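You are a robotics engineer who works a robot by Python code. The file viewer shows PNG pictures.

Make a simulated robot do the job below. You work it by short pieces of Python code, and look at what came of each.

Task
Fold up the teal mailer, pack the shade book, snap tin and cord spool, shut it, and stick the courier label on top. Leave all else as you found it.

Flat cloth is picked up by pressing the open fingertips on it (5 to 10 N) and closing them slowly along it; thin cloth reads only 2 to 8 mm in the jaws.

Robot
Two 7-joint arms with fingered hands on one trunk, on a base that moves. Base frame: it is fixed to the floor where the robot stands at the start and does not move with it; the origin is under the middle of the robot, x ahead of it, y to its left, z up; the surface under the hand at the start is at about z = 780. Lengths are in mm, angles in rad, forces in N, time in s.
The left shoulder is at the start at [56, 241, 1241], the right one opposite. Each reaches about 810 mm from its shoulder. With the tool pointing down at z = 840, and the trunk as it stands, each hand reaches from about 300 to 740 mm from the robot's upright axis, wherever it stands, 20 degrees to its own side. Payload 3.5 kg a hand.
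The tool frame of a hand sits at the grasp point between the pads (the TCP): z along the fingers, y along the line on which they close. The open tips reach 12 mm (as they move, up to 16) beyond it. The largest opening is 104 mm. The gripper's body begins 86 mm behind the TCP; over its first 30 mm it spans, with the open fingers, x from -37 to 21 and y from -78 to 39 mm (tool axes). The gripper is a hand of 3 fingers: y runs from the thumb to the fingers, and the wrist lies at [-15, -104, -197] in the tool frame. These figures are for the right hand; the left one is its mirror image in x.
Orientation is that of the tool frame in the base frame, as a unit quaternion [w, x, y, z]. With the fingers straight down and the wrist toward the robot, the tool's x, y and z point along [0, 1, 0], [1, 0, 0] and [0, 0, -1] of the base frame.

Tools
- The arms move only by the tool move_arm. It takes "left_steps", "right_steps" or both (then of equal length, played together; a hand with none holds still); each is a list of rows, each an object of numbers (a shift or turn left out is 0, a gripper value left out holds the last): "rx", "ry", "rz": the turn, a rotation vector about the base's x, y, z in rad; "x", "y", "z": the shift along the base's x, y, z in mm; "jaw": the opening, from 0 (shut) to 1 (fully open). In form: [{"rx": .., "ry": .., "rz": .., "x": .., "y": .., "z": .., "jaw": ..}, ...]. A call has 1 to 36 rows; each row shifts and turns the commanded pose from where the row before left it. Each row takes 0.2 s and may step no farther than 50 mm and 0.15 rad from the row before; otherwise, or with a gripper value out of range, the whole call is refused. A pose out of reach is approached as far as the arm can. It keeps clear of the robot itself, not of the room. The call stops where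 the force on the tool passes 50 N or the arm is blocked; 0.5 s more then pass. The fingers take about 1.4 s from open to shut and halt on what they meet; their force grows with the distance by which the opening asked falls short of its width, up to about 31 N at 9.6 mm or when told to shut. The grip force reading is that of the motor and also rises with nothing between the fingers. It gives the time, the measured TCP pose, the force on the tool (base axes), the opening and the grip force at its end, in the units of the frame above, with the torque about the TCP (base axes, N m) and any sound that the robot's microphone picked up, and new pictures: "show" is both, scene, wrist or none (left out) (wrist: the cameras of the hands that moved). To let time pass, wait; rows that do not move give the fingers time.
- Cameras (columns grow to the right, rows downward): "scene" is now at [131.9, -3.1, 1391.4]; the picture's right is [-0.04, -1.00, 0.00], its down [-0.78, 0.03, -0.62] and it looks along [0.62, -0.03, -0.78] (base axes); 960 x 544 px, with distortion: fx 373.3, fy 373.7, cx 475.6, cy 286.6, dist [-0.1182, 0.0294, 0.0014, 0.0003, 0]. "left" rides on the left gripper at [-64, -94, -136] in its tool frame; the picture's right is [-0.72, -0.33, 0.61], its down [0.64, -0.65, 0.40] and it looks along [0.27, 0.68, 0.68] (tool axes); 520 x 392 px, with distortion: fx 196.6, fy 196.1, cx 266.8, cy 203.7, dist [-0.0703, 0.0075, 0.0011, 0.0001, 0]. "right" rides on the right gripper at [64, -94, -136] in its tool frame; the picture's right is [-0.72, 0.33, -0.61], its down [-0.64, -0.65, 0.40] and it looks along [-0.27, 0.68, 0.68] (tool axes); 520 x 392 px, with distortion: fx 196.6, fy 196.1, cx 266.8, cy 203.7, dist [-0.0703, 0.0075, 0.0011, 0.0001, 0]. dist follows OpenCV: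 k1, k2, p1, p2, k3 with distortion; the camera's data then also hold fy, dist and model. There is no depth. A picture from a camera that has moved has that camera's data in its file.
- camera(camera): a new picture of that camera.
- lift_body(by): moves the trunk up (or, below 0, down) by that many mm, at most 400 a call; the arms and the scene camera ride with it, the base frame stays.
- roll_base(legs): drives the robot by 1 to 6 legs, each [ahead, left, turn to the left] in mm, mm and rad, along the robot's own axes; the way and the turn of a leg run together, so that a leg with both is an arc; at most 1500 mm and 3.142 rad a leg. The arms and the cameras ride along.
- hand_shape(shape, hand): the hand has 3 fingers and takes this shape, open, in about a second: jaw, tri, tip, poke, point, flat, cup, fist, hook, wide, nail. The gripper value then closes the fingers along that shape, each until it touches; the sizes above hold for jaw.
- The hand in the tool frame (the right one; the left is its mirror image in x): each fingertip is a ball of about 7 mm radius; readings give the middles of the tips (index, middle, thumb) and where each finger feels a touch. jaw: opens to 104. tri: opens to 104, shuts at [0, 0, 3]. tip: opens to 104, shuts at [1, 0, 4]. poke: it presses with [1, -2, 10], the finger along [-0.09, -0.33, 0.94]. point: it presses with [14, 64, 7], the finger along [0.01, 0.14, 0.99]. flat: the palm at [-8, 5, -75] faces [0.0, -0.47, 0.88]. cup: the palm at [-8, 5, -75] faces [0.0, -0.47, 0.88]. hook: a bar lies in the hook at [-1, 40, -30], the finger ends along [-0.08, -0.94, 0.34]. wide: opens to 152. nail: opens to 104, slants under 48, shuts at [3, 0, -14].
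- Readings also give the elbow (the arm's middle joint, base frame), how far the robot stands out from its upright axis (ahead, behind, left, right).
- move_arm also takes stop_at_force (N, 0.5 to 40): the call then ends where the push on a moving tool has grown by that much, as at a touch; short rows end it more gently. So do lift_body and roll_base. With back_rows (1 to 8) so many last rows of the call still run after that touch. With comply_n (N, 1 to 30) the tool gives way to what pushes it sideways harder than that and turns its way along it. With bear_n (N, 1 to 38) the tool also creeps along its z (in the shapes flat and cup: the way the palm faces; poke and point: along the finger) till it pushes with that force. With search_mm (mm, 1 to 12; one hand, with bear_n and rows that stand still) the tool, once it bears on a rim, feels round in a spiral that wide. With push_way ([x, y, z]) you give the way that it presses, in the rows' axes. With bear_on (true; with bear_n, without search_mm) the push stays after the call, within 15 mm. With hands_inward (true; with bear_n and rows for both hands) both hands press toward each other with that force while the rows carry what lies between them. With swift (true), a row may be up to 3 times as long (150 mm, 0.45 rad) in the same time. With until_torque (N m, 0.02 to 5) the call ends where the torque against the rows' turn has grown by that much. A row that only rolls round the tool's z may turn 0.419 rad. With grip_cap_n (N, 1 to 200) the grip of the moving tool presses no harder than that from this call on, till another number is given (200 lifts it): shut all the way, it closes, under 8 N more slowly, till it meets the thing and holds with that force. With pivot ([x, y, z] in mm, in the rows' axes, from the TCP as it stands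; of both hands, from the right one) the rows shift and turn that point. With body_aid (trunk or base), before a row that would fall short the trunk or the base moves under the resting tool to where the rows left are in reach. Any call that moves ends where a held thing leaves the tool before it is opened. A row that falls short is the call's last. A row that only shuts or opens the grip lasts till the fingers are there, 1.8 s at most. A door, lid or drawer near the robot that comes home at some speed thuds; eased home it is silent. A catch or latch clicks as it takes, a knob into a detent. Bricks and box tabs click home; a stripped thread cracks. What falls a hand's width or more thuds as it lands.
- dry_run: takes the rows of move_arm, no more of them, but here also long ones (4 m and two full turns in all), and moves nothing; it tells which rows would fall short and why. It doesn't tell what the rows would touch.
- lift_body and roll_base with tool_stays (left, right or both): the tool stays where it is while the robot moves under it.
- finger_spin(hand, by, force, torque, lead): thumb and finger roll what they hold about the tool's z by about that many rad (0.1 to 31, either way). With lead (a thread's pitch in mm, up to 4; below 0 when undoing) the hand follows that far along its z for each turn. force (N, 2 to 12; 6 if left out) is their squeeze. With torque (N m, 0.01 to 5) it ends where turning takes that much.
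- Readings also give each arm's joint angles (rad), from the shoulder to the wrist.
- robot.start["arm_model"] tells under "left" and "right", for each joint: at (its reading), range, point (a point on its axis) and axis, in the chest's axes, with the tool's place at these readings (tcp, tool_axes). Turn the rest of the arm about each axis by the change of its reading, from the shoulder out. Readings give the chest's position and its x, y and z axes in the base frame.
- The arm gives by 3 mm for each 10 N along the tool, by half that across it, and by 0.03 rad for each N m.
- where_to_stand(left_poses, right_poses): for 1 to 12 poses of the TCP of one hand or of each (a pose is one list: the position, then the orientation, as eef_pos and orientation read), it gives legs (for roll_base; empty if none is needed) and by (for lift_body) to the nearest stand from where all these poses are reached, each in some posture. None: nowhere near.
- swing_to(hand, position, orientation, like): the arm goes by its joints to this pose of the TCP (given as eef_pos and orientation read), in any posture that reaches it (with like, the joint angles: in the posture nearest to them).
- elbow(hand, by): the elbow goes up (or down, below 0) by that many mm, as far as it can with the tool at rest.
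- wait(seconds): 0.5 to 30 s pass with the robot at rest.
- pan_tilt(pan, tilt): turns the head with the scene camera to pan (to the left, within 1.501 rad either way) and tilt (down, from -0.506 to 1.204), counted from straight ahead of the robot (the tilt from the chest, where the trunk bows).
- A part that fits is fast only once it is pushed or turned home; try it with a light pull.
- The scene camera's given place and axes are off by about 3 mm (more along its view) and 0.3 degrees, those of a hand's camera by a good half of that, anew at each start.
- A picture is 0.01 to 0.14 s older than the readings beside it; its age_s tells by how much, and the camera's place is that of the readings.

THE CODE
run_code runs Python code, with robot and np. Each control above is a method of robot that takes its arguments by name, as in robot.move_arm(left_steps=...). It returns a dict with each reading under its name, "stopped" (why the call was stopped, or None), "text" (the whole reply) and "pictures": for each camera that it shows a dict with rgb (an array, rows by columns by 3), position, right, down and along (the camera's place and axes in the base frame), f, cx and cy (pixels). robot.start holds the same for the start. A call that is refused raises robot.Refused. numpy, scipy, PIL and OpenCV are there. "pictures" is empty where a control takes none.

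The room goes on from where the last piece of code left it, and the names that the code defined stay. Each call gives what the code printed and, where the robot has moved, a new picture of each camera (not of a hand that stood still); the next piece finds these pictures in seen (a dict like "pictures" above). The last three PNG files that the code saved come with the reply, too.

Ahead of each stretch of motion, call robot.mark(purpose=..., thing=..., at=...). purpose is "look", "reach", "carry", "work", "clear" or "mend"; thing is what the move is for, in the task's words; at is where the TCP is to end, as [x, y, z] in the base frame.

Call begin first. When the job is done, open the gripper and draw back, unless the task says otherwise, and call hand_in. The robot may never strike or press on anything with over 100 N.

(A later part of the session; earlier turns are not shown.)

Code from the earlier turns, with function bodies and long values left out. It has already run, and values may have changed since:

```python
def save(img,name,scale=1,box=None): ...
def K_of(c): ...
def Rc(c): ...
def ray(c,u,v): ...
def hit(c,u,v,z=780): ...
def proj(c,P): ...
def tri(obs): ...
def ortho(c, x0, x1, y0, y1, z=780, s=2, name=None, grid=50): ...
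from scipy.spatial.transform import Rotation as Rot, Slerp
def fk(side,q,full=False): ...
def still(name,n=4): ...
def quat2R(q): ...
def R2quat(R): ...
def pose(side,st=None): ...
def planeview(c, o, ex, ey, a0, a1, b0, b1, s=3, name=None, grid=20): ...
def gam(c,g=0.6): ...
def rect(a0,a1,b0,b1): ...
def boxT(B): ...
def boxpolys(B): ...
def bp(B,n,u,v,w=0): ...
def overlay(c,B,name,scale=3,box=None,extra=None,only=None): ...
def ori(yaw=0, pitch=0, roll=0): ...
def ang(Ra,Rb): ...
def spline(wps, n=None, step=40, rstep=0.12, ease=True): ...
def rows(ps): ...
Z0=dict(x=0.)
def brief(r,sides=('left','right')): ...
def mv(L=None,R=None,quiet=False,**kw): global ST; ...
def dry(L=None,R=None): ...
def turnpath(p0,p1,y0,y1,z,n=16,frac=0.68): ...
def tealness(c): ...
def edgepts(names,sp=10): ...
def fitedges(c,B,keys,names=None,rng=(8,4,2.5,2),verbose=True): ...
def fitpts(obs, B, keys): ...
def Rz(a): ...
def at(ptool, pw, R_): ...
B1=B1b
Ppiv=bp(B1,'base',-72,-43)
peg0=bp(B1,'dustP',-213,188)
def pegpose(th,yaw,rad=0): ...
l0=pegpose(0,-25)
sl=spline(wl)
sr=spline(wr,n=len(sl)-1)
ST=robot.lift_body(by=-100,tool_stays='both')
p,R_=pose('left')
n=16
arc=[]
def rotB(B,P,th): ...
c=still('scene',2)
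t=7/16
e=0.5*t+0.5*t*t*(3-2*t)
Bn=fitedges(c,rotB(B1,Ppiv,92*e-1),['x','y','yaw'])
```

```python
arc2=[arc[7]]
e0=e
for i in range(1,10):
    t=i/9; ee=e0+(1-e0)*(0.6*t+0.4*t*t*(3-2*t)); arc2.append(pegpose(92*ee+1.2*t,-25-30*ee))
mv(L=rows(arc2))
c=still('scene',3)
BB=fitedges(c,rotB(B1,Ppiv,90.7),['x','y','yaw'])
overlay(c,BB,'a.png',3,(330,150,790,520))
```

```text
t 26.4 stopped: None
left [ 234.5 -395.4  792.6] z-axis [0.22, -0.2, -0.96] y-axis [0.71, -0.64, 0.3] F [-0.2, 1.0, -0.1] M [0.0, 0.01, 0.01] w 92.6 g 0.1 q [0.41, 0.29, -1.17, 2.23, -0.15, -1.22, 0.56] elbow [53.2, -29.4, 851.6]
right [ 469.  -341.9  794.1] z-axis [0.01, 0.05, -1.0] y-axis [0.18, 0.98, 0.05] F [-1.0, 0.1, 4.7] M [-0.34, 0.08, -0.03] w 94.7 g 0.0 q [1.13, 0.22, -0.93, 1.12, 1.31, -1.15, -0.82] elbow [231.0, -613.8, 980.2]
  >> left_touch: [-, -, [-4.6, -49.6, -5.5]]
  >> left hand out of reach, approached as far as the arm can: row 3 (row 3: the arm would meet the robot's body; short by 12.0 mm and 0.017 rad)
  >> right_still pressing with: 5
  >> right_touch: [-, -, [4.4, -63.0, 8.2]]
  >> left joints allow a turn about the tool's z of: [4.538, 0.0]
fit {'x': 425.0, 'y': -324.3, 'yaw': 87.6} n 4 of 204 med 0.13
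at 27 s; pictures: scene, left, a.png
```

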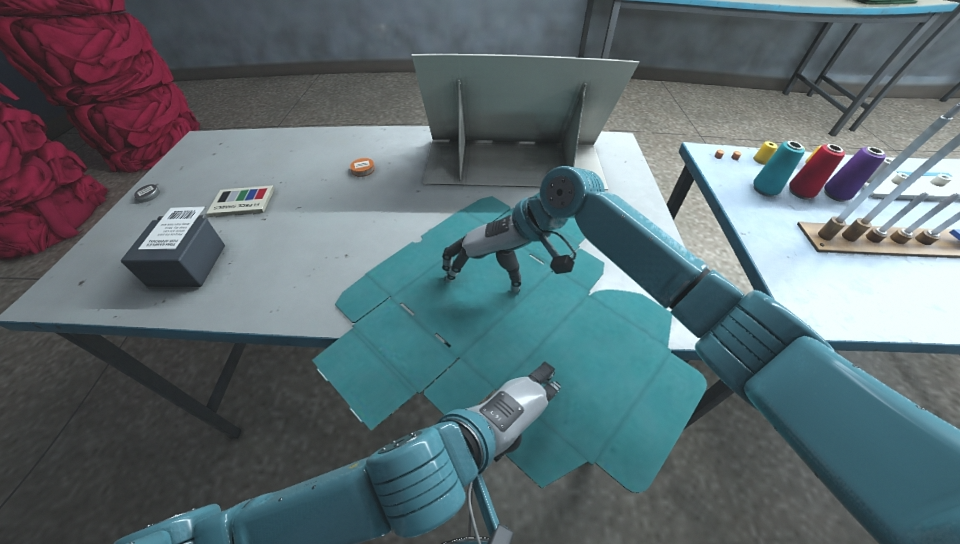

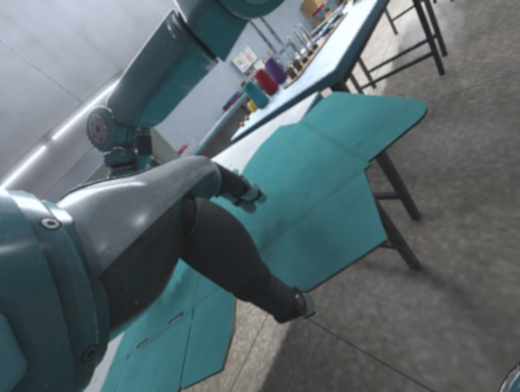

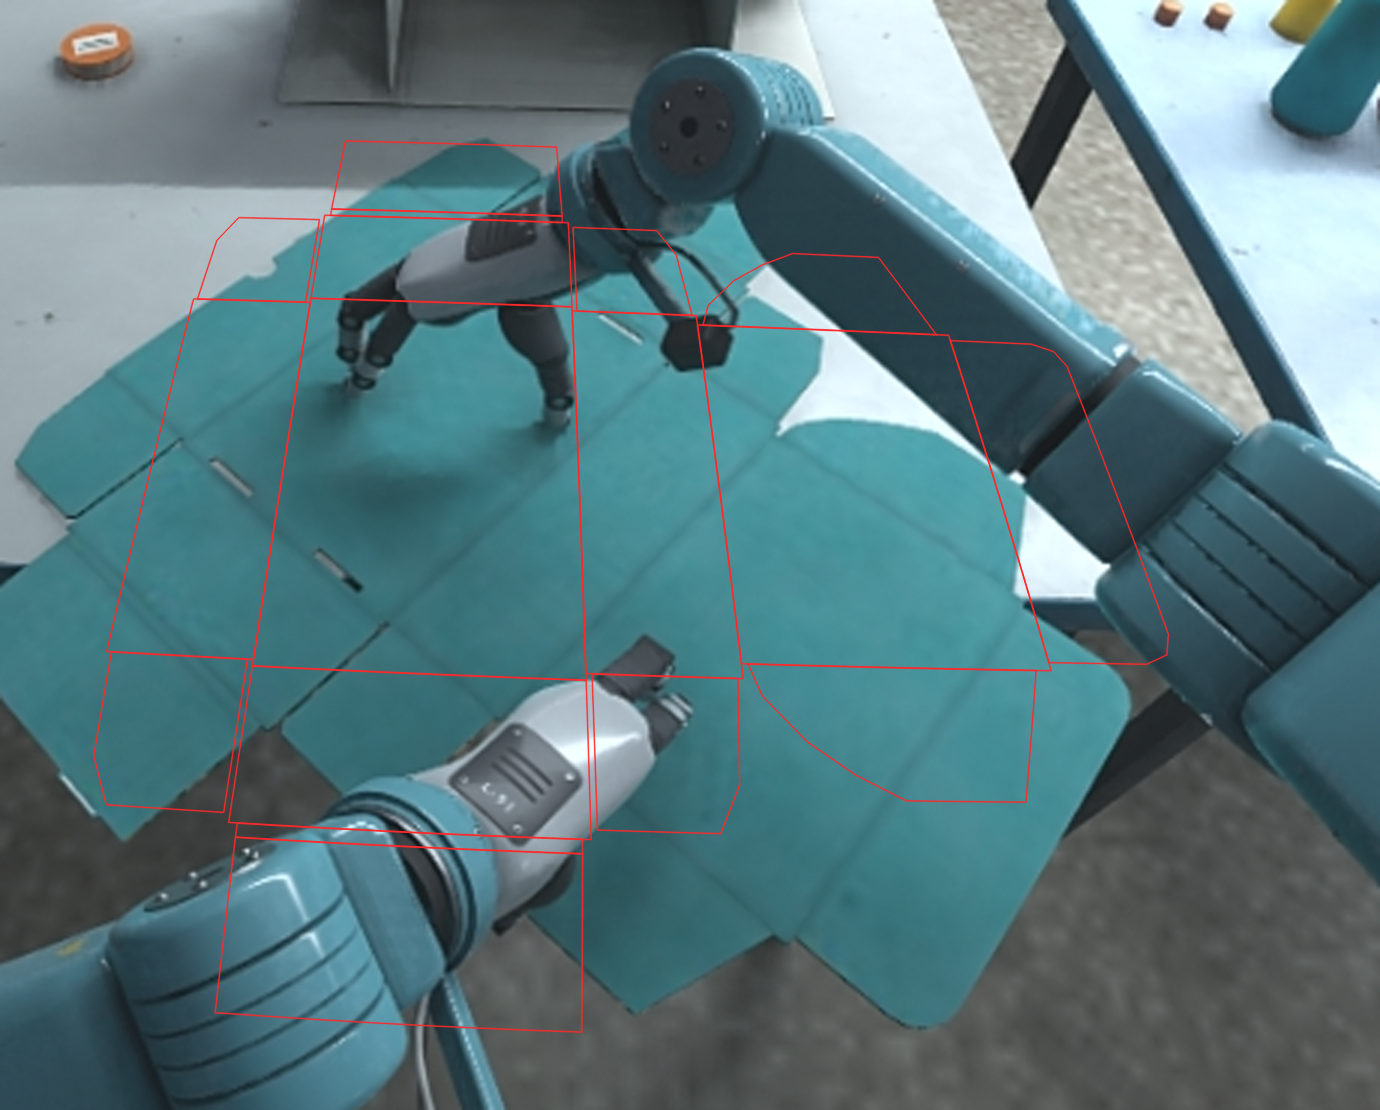

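```python
Bn=fitedges(c,rotB(B1,Ppiv,52),['x','y','yaw'],rng=(12,8,4,2.5,2))
p,R_=pose('right'); Pp=p+R_@np.array([4.4,-63.0,8.2]); print('pivot now',Pp,'local',Rz(-Bn['yaw'])@(Pp-[Bn['x'],Bn['y'],0]))
pg=bp(Bn,'innP',76+8+5,262); pg[2]=772; print('peg',pg)
def peg2(th,yaw):
    q=Pp+Rz(th)@(pg-Pp); q[2]=772
    return at([0,-58.8,2.4],q,ori(yaw,15))
th1=88-Bn['yaw']+1.7
l0=peg2(0,-60)
p,R_=pose('left')
wl=[(p,R_),(p+[-3,8,28],R_),((p+l0[0])/2+[0,0,50],ori(-52,16)),(l0[0]+[0,2,32],l0[1]),l0]
sl=spline(wl)
n=9; arc=[]
for i in range(n+1):
    t=i/n; e=0.5*t+0.5*t*t*(3-2*t); arc.append(peg2(th1*e,-60-28*e))
print(len(sl),arc[-1][0],rotB(Bn,Pp,88-Bn['yaw']))
dry(L=rows(sl)+rows(arc))
```

```text
fit {'x': 473.8, 'y': -326.3, 'yaw': 46.6} n 103 of 204 med 0.25
pivot now [ 453.6 -402.6  782.5] local [-69.3 -37.7 782.5]
peg [344.5 -81.7 772. ]
12 [ 156.7 -298.9  789.5] {'x': np.float64(418.304258793998), 'y': np.float64(-332.0357412185781), 'yaw': 88.0, 'z': 783}
DRY: left hand would fall short: row 1, 2 (row 1: the arm would meet the robot's body; short by 21.0 mm and 0.0 rad; another posture of the arm reaches the last pose; with body_aid the robot looks for a place from which the rows are in reach)
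left fingertips at the last pose, as now bent (base frame): [[152.0, -357.0, 801.0], [169.0, -358.0, 800.0], [153.0, -247.0, 774.0]]
at 29 s; pictures: scene
```

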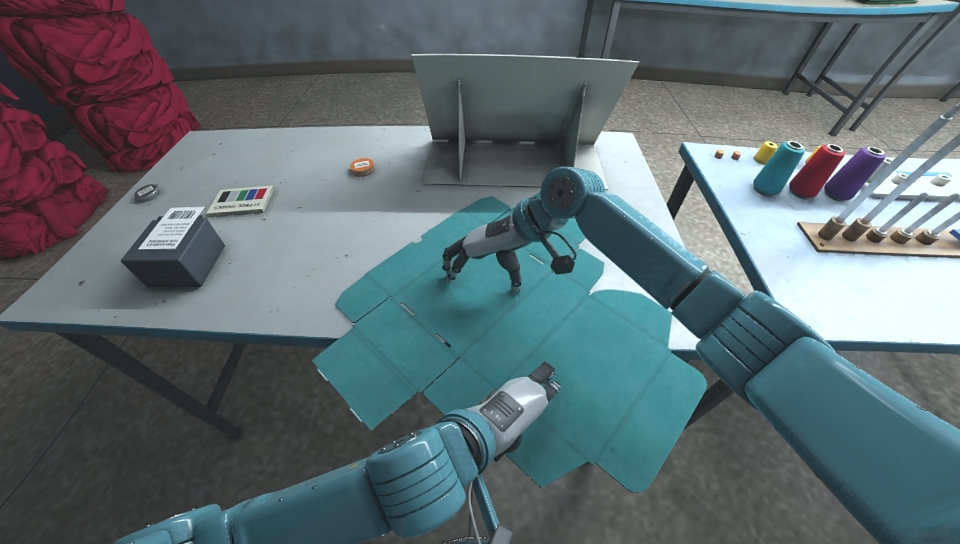

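```python
pg=bp(Bn,'innP',76+8+5,269); pg[2]=772
l0=peg2(0,-60)
p,R_=pose('left')
for d in ([6,22,12],[8,30,10],[10,36,8]):
    wl=[(p,R_),(p+d,R_),(p+[35,90,40],R_),(l0[0]+[-6,0,36],l0[1]),l0]
    sl=spline(wl)
    arc=[]
    for i in range(n+1):
        t=i/n; e=0.5*t+0.5*t*t*(3-2*t); arc.append(peg2(th1*e,-60-28*e))
    t_=dry(L=rows(sl)+rows(arc))
    if 'every row' in t_: break
for q in sl: 
    th=q[0]+q[1]@np.array([0,-58.8,2.4]); print(th, Rz(-Bn['yaw'])@(th-[Bn['x'],Bn['y'],0]))
```

```text
DRY: left hand would fall short: row 1, 2 (row 1: the arm would meet the robot's body; short by 17.0 mm and 0.0 rad; another posture of the arm reaches the last pose; with body_aid the robot looks for a place from which the rows are in reach)
left fingertips at the last pose, as now bent (base frame): [[145.0, -357.0, 801.0], [162.0, -358.0, 800.0], [147.0, -244.0, 772.0]]
DRY: left hand would fall short: row 1, 2 (row 1: the arm would meet the robot's body; short by 17.0 mm and 0.0 rad; another posture of the arm reaches the last pose; with body_aid the robot looks for a place from which the rows are in reach)
left fingertips at the last pose, as now bent (base frame): [[145.0, -357.0, 801.0], [162.0, -358.0, 800.0], [147.0, -243.0, 772.0]]
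DRY: every row is in reach
left fingertips at the last pose, as now bent (base frame): [[144.0, -357.0, 801.0], [161.0, -358.0, 800.0], [147.0, -244.0, 772.0]]
[ 193.4 -358.1  772.9] [-215.7  181.8  772.9]
[ 197.6 -341.3  775.7] [-200.7  190.4  775.7]
[ 207.8 -310.8  786.6] [-171.5  203.9  786.6]
[ 220.6 -283.9  807.5] [-143.1  213.1  807.5]
[ 235.5 -253.8  813. ] [-111.   222.9  813. ]
[ 254.3 -214.7  813.1] [-69.7 236.2 813.1]
[ 274.7 -172.   812.9] [-24.6 250.7 812.9]
[ 295.1 -131.5  812.2] [ 18.8 263.7 812.2]
[313.6 -98.8 811. ] [ 55.3 272.8 811. ]
[328.5 -79.6 809.1] [ 79.5 275.1 809.1]
[337.1 -76.8 793.6] [ 87.4 270.7 793.6]
[339.5 -76.8 772. ] [ 89. 269. 772.]
at 32 s; pictures: scene, left
```

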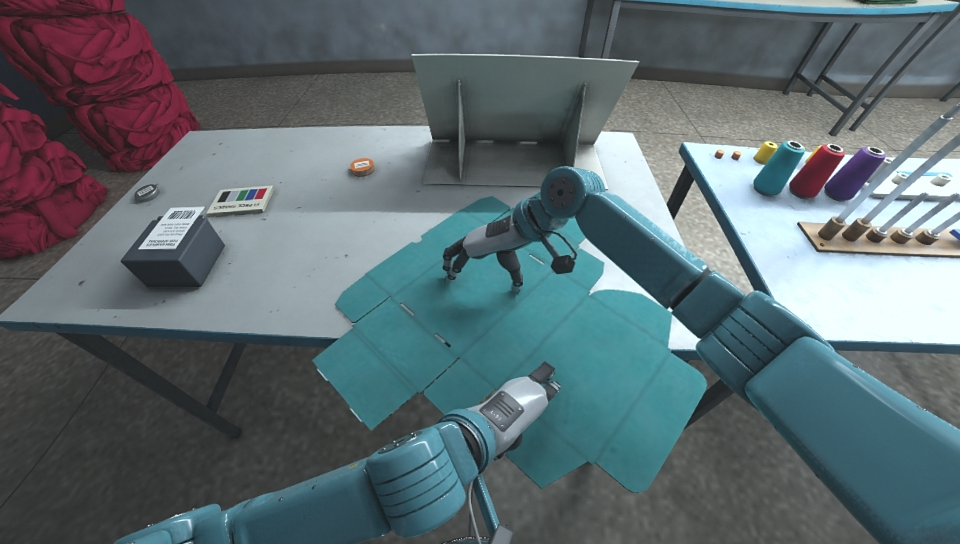

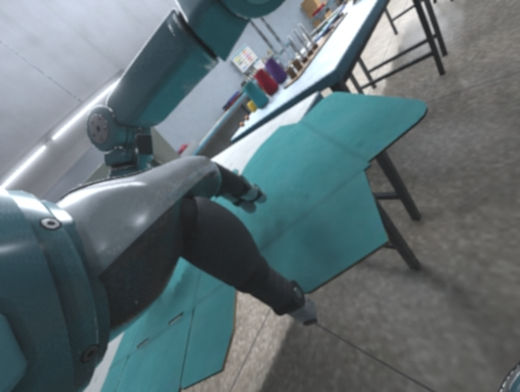

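```python
robot.mark(purpose="reach",thing="teal mailer (side wall edge)",at=[float(v) for v in l0[0]])
mv(L=rows(sl))
if ST['stopped'] is None and np.linalg.norm(pose('left')[0]-l0[0])<4:
    robot.mark(purpose="work",thing="teal mailer (turn it about the pinned point)",at=[float(v) for v in arc[-1][0]])
    mv(L=rows(arc))
c=still('scene',3)
BB=fitedges(c,dict(x=420,y=-331,yaw=87,z=783),['x','y','yaw'],rng=(12,8,4,2.5,2))
overlay(c,BB,'a.png',3,(330,150,790,520))
```

```text
t 34.9 stopped: None
left [ 366.1 -127.7  789.8] z-axis [0.13, -0.22, -0.97] y-axis [0.48, -0.84, 0.26] F [-0.2, -0.9, 0.4] M [0.03, -0.01, 0.04] w 101.1 g 0.0 q [0.78, 1.09, -0.98, 1.87, 1.61, -0.58, -0.67] elbow [77.7, 167.9, 1013.5]
right [ 469.8 -343.1  795.7] z-axis [0.01, 0.06, -1.0] y-axis [0.18, 0.98, 0.06] F [0.3, -0.2, 5.3] M [-0.36, 0.08, -0.01] w 92.8 g 0.2 q [1.13, 0.22, -0.93, 1.12, 1.31, -1.15, -0.81] elbow [231.2, -615.3, 979.8]
  >> right_still pressing with: 5
  >> right_touch: [-, -, [4.2, -62.0, 7.7]]
  >> left joints allow a turn about the tool's z of: [2.967, -0.175]
t 38.0 stopped: None
left [ 150.  -300.2  787.6] z-axis [0.01, -0.25, -0.97] y-axis [0.04, -0.97, 0.25] F [0.1, 0.5, 0.7] M [-0.03, 0.03, 0.01] w 93.8 g 0.0 q [0.62, 0.84, -1.2, 2.39, 0.91, -0.8, -0.27] elbow [77.9, 118.2, 944.7]
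right [ 469.8 -343.3  795.4] z-axis [0.01, 0.06, -1.0] y-axis [0.18, 0.98, 0.06] F [-0.1, -1.4, 4.2] M [-0.3, 0.03, 0.02] w 94.0 g 0.0 q [1.13, 0.22, -0.93, 1.12, 1.31, -1.15, -0.81] elbow [231.2, -615.3, 979.8]
  >> left_touch: [-, -, [-1.0, -48.9, -4.6]]
  >> right_still pressing with: 5
  >> right_touch: [-, -, [2.9, -64.3, 7.9]]
  >> left joints allow a turn about the tool's z of: [2.967, -0.349]
fit {'x': 415.5, 'y': -349.7, 'yaw': 84.6} n 82 of 204 med 0.27
at 39 s; pictures: scene, left, a.png
```

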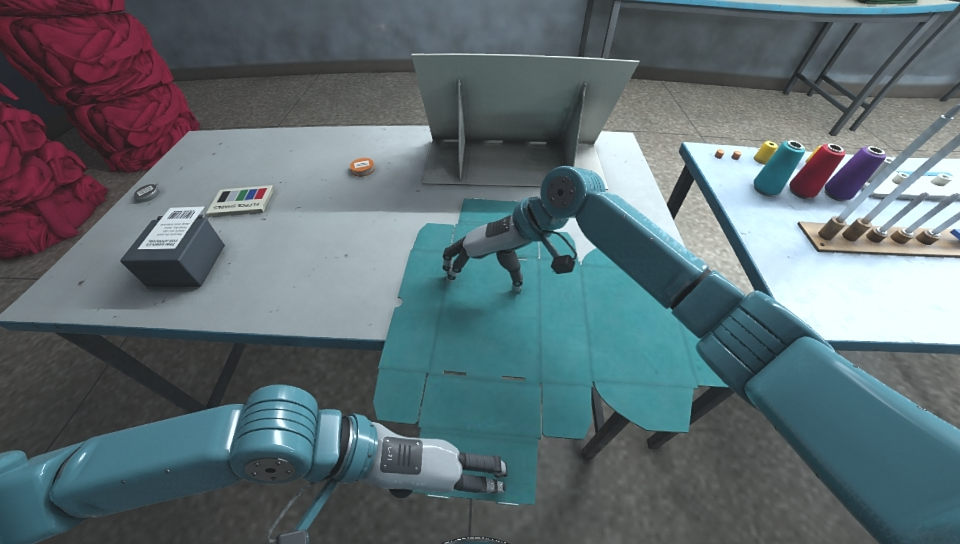

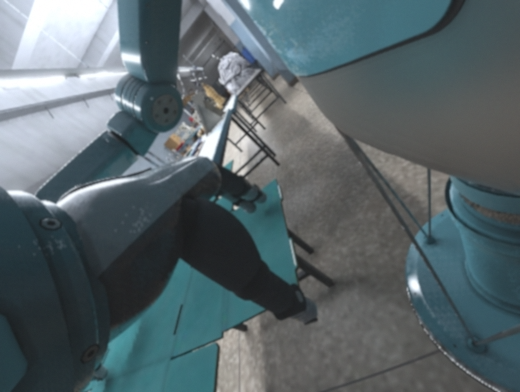

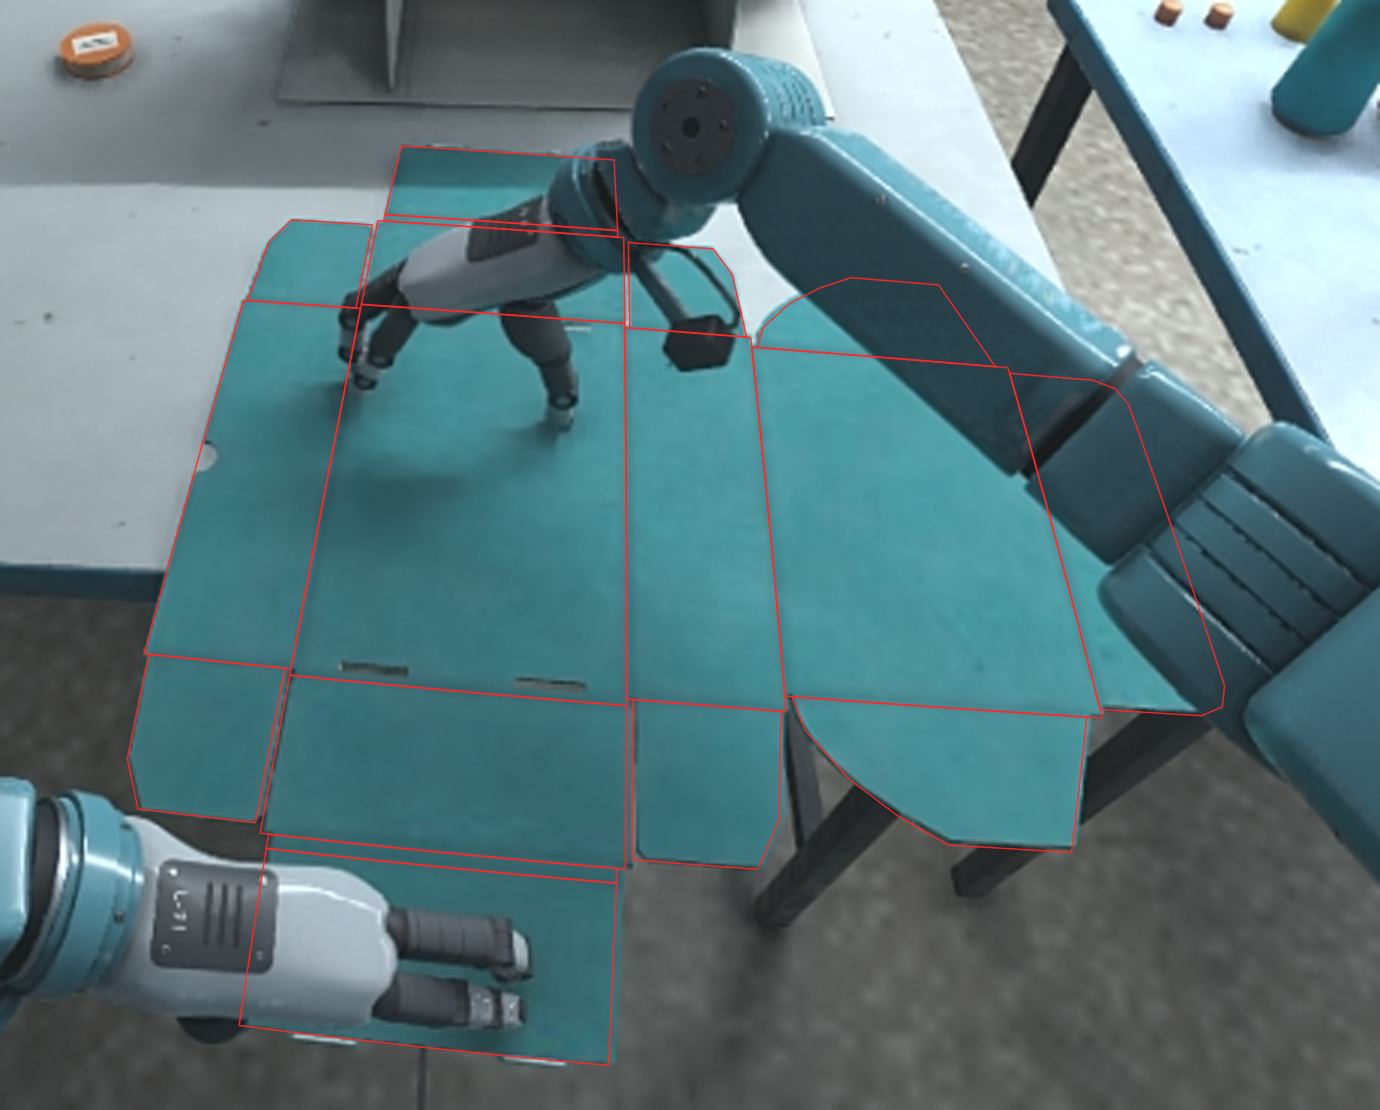

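```python
ph=bp(BB,'base',-25,0)
p,R_=pose('right')
Rh=ori(80,1.5)
sr=spline([(p,R_,1.0),(p+[0,0,9],R_,1.0),(np.array([ph[0],ph[1],804]),Rh,0.75),(np.array([ph[0],ph[1],798]),Rh,0.75)],n=8)
p,R_=pose('left')
lst=(np.array([305,-50,800.]),ori(-90,0))
sl=spline([(p,R_),(p+[2,28,14],R_),(np.array([200,-150,825.]),ori(-89,7)),lst],n=10)
t_=dry(L=rows(sl),R=rows(sr))
if 'every row' in t_:
    robot.mark(purpose="reach",thing="teal mailer (front wall)",at=[305,-50,800])
    mv(L=rows(sl),R=rows(sr),quiet=True)
    ST=robot.hand_shape(shape='flat',hand='left')
    mv(R=[Z0]*4,bear_n=15,bear_on=True)
    print(ST['left_fingertips'],ST['right_fingertips'])
    c=still('scene',3)
    BB=fitedges(c,BB,['x','y','yaw'])
    pL,RL=pose('left')
    planeview(gam(c),pL,RL[:,1],RL[:,2],-180,140,-260,40,3,'a.png')
    planeview(gam(c),pL+RL[:,2]*-40,RL[:,1],RL[:,0],-180,140,-100,100,3,'b.png')
```

```text
DRY: every row is in reach
left fingertips at the last pose, as now bent (base frame): [[297.0, -108.0, 798.0], [314.0, -109.0, 797.0], [304.0, 9.0, 800.0]]
right fingertips at the last pose, as now bent (base frame): [[417.0, -315.0, 794.0], [434.0, -317.0, 793.0], [403.0, -429.0, 792.0]]
t 46.0 stopped: None
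left [304.4 -48.3 801. ] z-axis [-0.0, -0.0, -1.0] y-axis [-0.0, -1.0, 0.0] F [-0.6, -0.5, 0.2] M [0.0, -0.01, 0.0] w 0.2 g 0.0 q [0.9, 1.19, -0.99, 1.83, 1.83, -1.12, -1.18] elbow [78.0, 181.4, 1047.2]
right [ 413.5 -372.5  793.7] z-axis [0.0, 0.02, -1.0] y-axis [0.17, 0.98, 0.02] F [0.1, -1.4, 13.5] M [-0.69, 0.16, -0.01] w 76.9 g 0.0 q [1.02, 0.4, -0.94, 1.49, 1.25, -1.2, -0.63] elbow [201.3, -666.8, 960.6]
  >> left_mean force: [-0.11, 0.06, -0.25]
  >> right_mean force: [-0.24, -0.07, 11.98]
  >> right_still pressing with: 15
  >> right_touch: [-, [-6.3, 47.0, 11.6], [3.4, -53.0, 10.4]]
  >> right joints allow a turn about the tool's z of: [2.443, -1.396]
[[-10.0, 92.3, -21.9], [10.8, 105.9, -20.2], [-40.7, 56.6, -47.2]] [[6.4, 45.6, 4.3], [-10.6, 45.5, 3.3], [1.0, -47.3, 3.4]]
fit {'x': 415.2, 'y': -349.9, 'yaw': 84.8} n 96 of 204 med 0.26
at 46 s; pictures: scene, right, left, a.png, b.png
```

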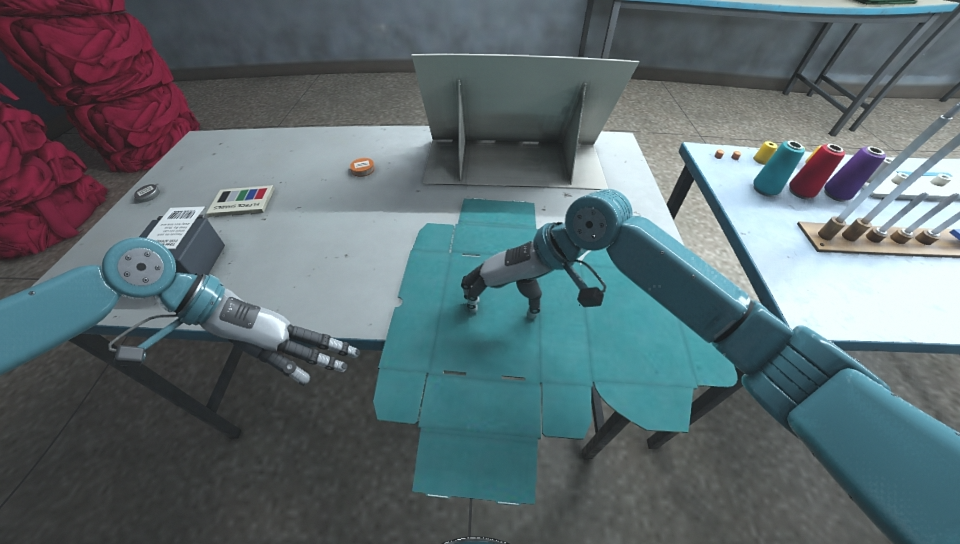

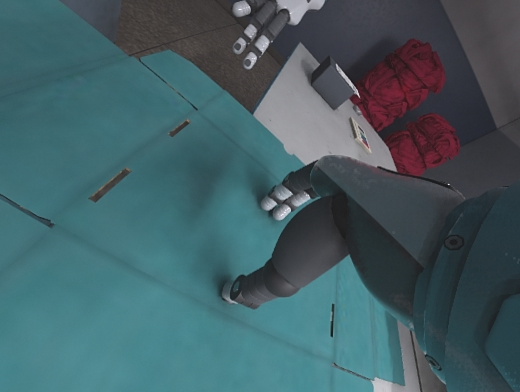

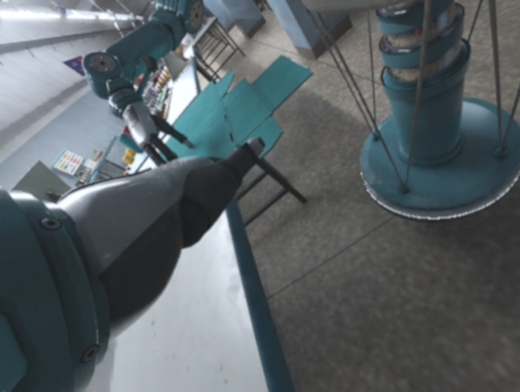

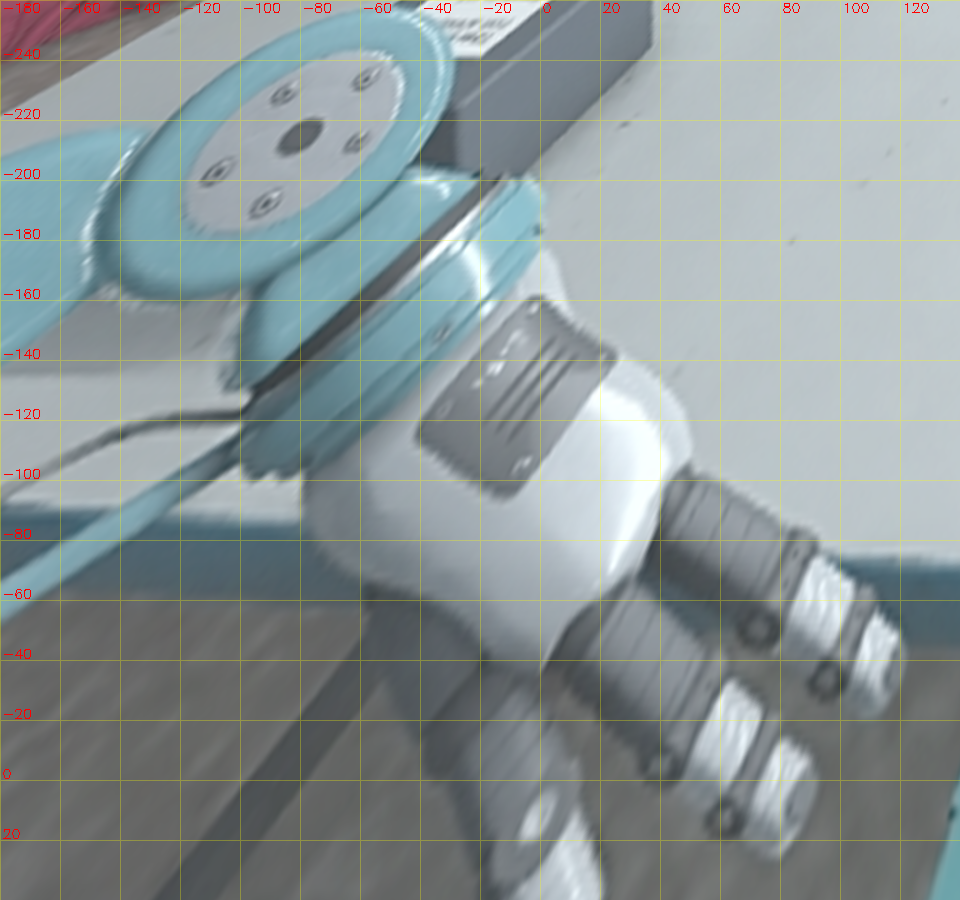

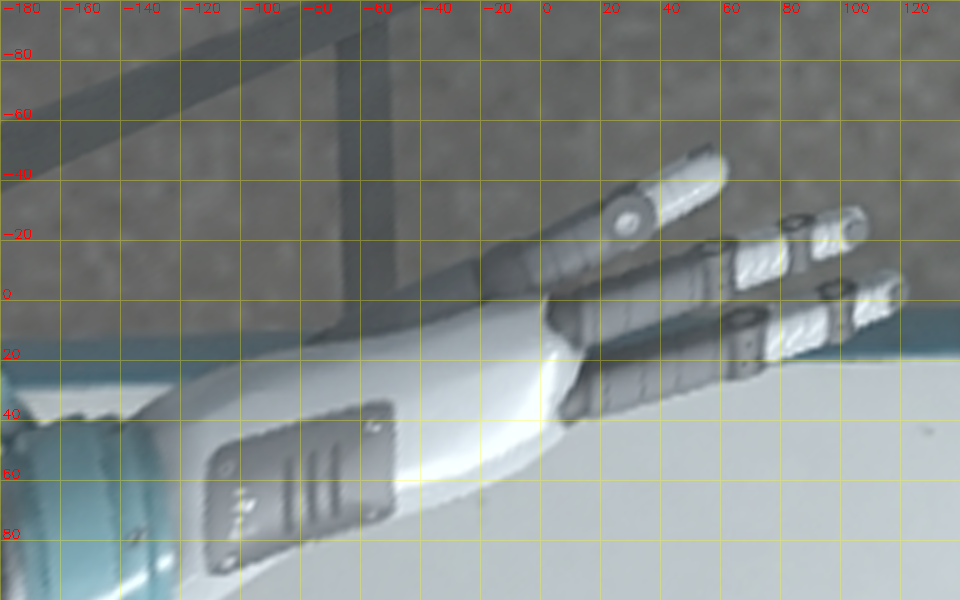

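```python
BB['z']=782.6
FLAT={'left':np.array([10.8,105.9,-20.2]),'right':np.array([-10.8,105.9,-20.2])}
def loc(B,u,v,w): return np.array([B['x'],B['y'],B['z']])+Rz(B['yaw'])@np.array([u,v,w],float)
def tolocal(B,p): return Rz(-B['yaw'])@(np.array(p)-np.array([B['x'],B['y'],B['z']]))
def arcpt(phi,rho,off=8.5):
    f=np.radians(phi); return rho*np.cos(f)+off*np.sin(f), rho*np.sin(f)-off*np.cos(f)
Rl=ori(-90,0)
def fw(phi,v,rho=58):
    a,w=arcpt(phi,rho); return at(FLAT['left'],loc(BB,82+a,v,w),Rl)
ent=at(FLAT['left'],loc(BB,172,96,-19),Rl)
sl=spline([pose('left'),(ent[0]+[0,8,8],Rl),ent],n=4)
fold=spline([ent,at(FLAT['left'],loc(BB,146,96,-14),Rl),fw(10,96),fw(28,92),fw(50,72),fw(72,52),fw(95,42),fw(110,40),fw(122,40)],n=16)
t_=dry(L=rows(sl)+rows(fold))
p,R_=pose('right')
rr=rows([(p,R_),(p,Rot.from_rotvec(-np.radians(2.4)*R_[:,0]*-1).as_matrix()@R_)])
print(rr,R_[:,0])
print((Rot.from_rotvec([rr[0]['rx'],rr[0]['ry'],rr[0]['rz']]).as_matrix()@R_)[:,1])
```

```text
DRY: every row is in reach
left fingertips at the last pose, as now bent (base frame): [[358.0, -277.0, 837.0], [380.0, -290.0, 836.0], [328.0, -240.0, 863.0]]
[{'x': 0.0, 'y': 0.0, 'z': 0.0, 'rx': -0.0412535803397438, 'ry': 0.007261889899857857, 'rz': 5.8328432930581034e-05}] [-1.   0.2  0. ]
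[ 0.2  1.  -0. ]
at 46 s; pictures: scene
```

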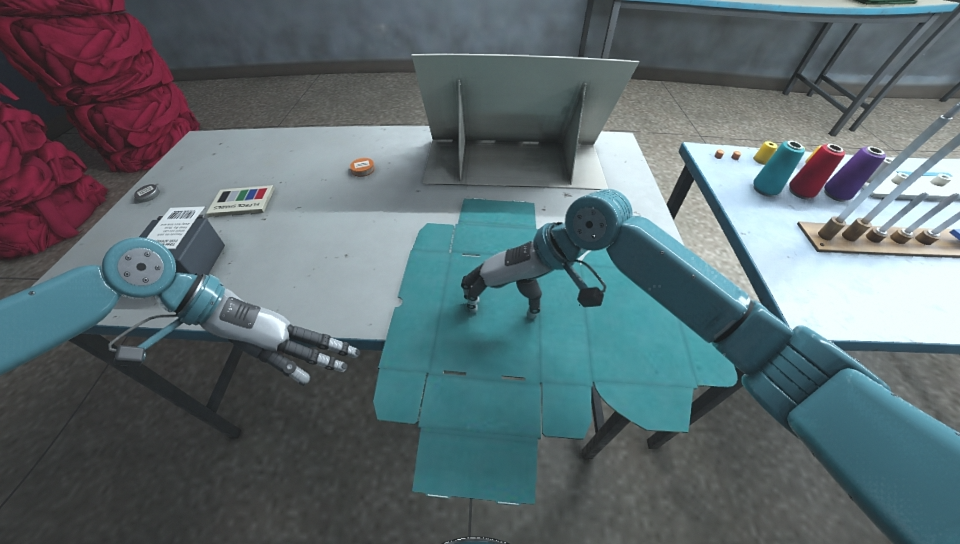

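```python
mv(R=rr+[Z0]*2,bear_n=15,bear_on=True)
robot.mark(purpose="work",thing="teal mailer (fold the front wall)",at=[float(v) for v in fold[-1][0]])
mv(L=rows(sl)+rows(fold)+[Z0]*3)
print(ST['left_fingertips'])
c=still('scene',3)
overlay(c,dict(BB,front=122),'a.png',4,(340,170,660,470))
```

```text
t 47.1 stopped: None
left [304.4 -48.2 801.2] z-axis [-0.0, -0.0, -1.0] y-axis [-0.0, -1.0, 0.0] F [-0.5, -0.3, 0.4] M [0.01, 0.0, -0.01] w 0.2 g 0.1 q [0.9, 1.19, -0.99, 1.83, 1.83, -1.12, -1.18] elbow [79.2, 182.2, 1047.8]
right [ 413.  -371.8  795. ] z-axis [0.0, -0.0, -1.0] y-axis [0.18, 0.98, 0.0] F [-0.3, -1.4, 15.0] M [0.08, -0.08, 0.04] w 79.5 g 0.1 q [1.03, 0.39, -0.95, 1.49, 1.23, -1.2, -0.61] elbow [204.9, -663.2, 961.2]
  >> left_mean force: [0.08, -0.3, -0.07]
  >> right_mean force: [-0.26, -2.03, 14.45]
  >> right_still pressing with: 15
  >> right_touch: [-, [-8.2, 46.6, 10.8], [3.8, -52.4, 10.8]]
  >> right joints allow a turn about the tool's z of: [2.269, -1.222]
t 52.2 stopped: None
left [ 369.9 -182.9  816.9] z-axis [0.01, -0.01, -1.0] y-axis [0.0, -1.0, 0.01] F [-0.2, 2.2, 2.5] M [-0.32, 0.04, 0.11] w 0.2 g 0.0 q [1.12, 0.78, -1.1, 1.7, 1.62, -1.16, -0.86] elbow [170.3, 106.7, 1010.4]
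right [ 413.5 -369.6  795.2] z-axis [0.0, 0.0, -1.0] y-axis [0.17, 0.98, 0.0] F [0.9, 2.0, 14.5] M [-0.01, 0.0, 0.01] w 77.4 g 0.7 q [1.03, 0.39, -0.95, 1.48, 1.23, -1.2, -0.62] elbow [204.9, -663.2, 961.2]
  >> left_mean force: [-0.14, 3.32, 0.26]
  >> left_touch: [-, [7.0, 116.1, -21.9], -]
  >> right_mean force: [1.15, 0.98, 14.16]
  >> right_still pressing with: 15
  >> right_touch: [[10.0, 49.3, 12.7], [-8.0, 45.4, 11.5], [2.8, -49.9, 11.4]]
  >> left joints allow a turn about the tool's z of: [2.443, -2.094]
[[-11.7, 94.2, -20.9], [12.5, 107.7, -22.8], [-40.3, 57.3, -47.3]]
at 52 s; pictures: scene, left, a.png
```

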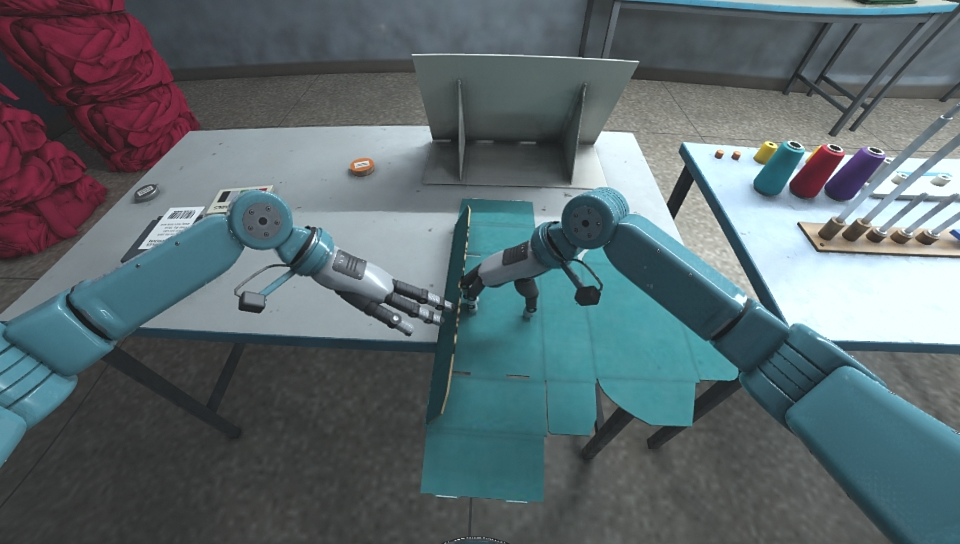

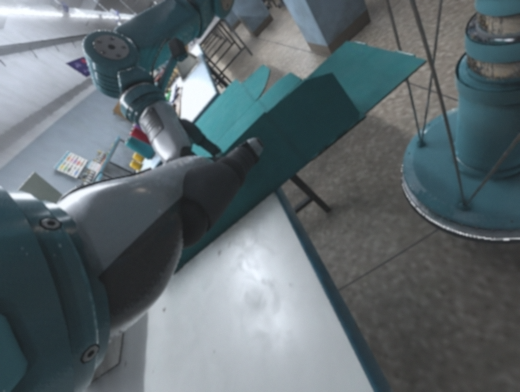

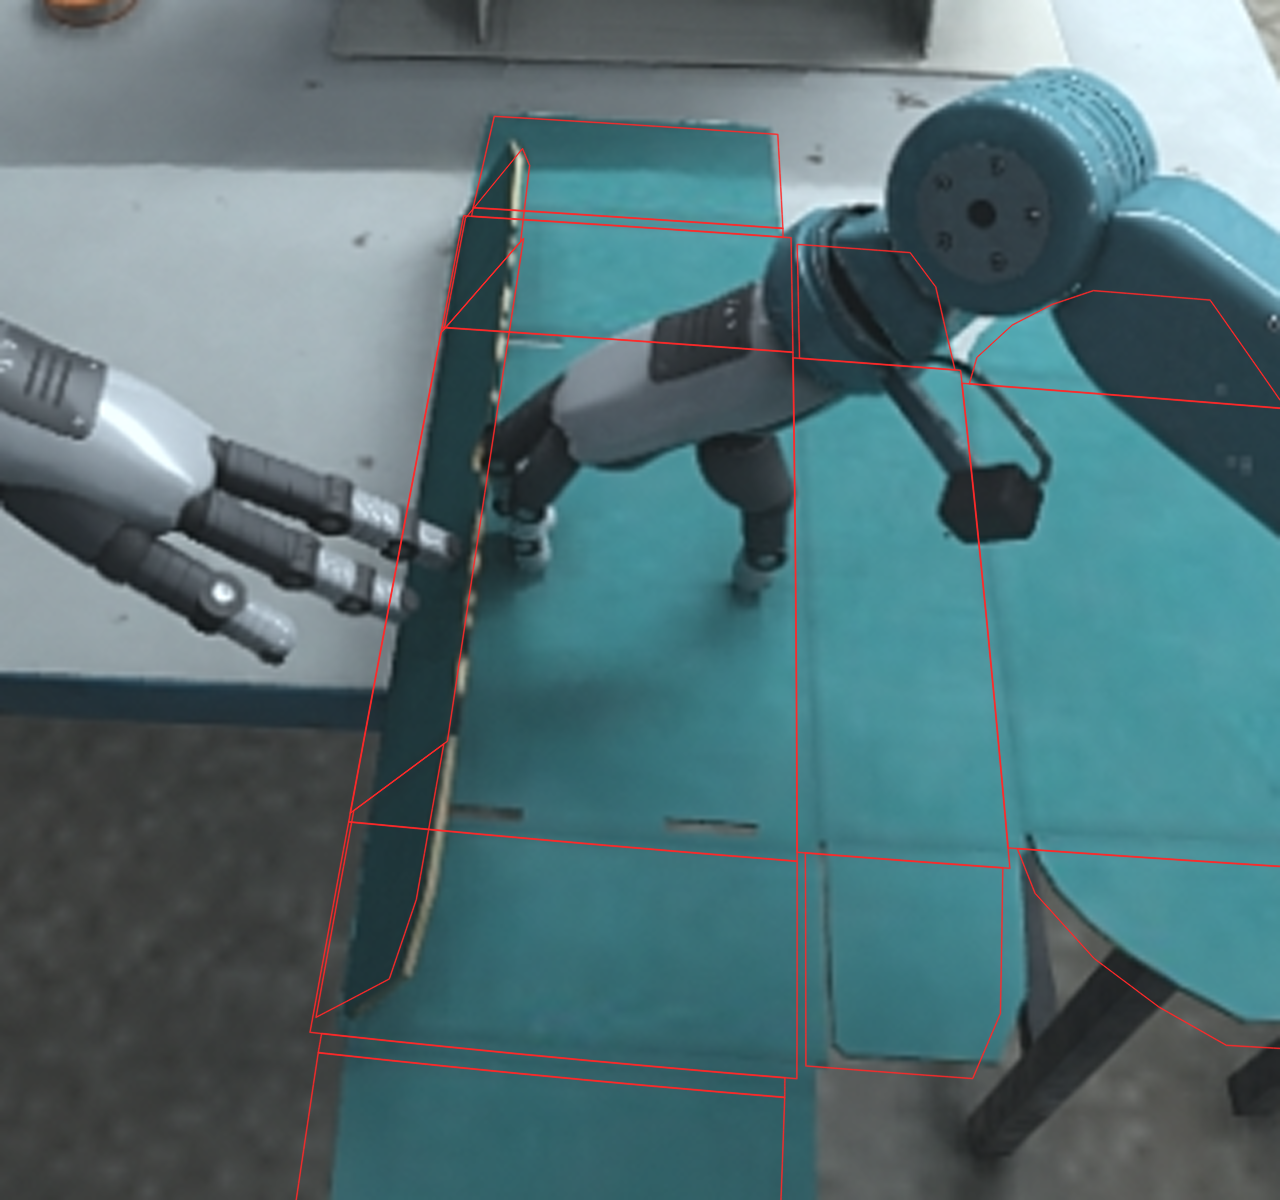

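```python
flatn=['base','back','lid','tuck','bearP','bearM','outP','outM','innP','innM','dustP','dustM']
BB=fitedges(c,dict(BB,x=417,y=-355,yaw=86.3),['x','y','yaw'],names=flatn)
b=fitpts([(c,'fearP',140,199,340+408/4-.4,170+975/4-.4),(c,'fearM',140,-199,340+514/4-.4,170+142/4-.4),(c,'front',156.5,122,340+452/4-.4,170+738/4-.4)],dict(BB,front=115),['front'])
back=spline([fold[-1],fw(95,42,60),fw(60,44,64)],n=5)
robot.mark(purpose="clear",thing="teal mailer (front wall)",at=[float(v) for v in back[-1][0]])
mv(L=rows(back)+[Z0]*2)
c=still('scene',3)
overlay(c,dict(BB,front=85),'a.png',4,(340,170,660,470))
```

```text
fit {'x': 416.3, 'y': -354.2, 'yaw': 86.2} n 58 of 156 med 0.41
fit {'front': 117.7} res [-0.6  0.6 -0.3  0.5  0.5 -0.4]
t 54.1 stopped: None
left [ 368.3 -126.7  813.4] z-axis [0.0, -0.0, -1.0] y-axis [-0.0, -1.0, -0.0] F [0.3, -0.9, -0.5] M [-0.03, -0.01, -0.02] w 0.2 g 0.1 q [1.09, 0.89, -1.05, 1.67, 1.7, -1.2, -1.01] elbow [145.8, 129.8, 1021.1]
right [ 413.5 -369.7  795.2] z-axis [0.0, 0.0, -1.0] y-axis [0.17, 0.98, 0.0] F [1.0, 0.7, 15.0] M [0.01, 0.04, 0.01] w 77.4 g 0.1 q [1.03, 0.39, -0.95, 1.48, 1.23, -1.2, -0.61] elbow [204.9, -663.2, 961.2]
  >> left_mean force: [-0.01, 0.32, -0.25]
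  >> right_mean force: [1.14, 0.36, 14.09]
  >> right_still pressing with: 15
  >> right_touch: [[10.1, 48.6, 12.1], [-9.4, 45.8, 11.5], [2.8, -50.0, 10.6]]
  >> left joints allow a turn about the tool's z of: [2.443, -2.269]
at 54 s; pictures: scene, left, a.png
```

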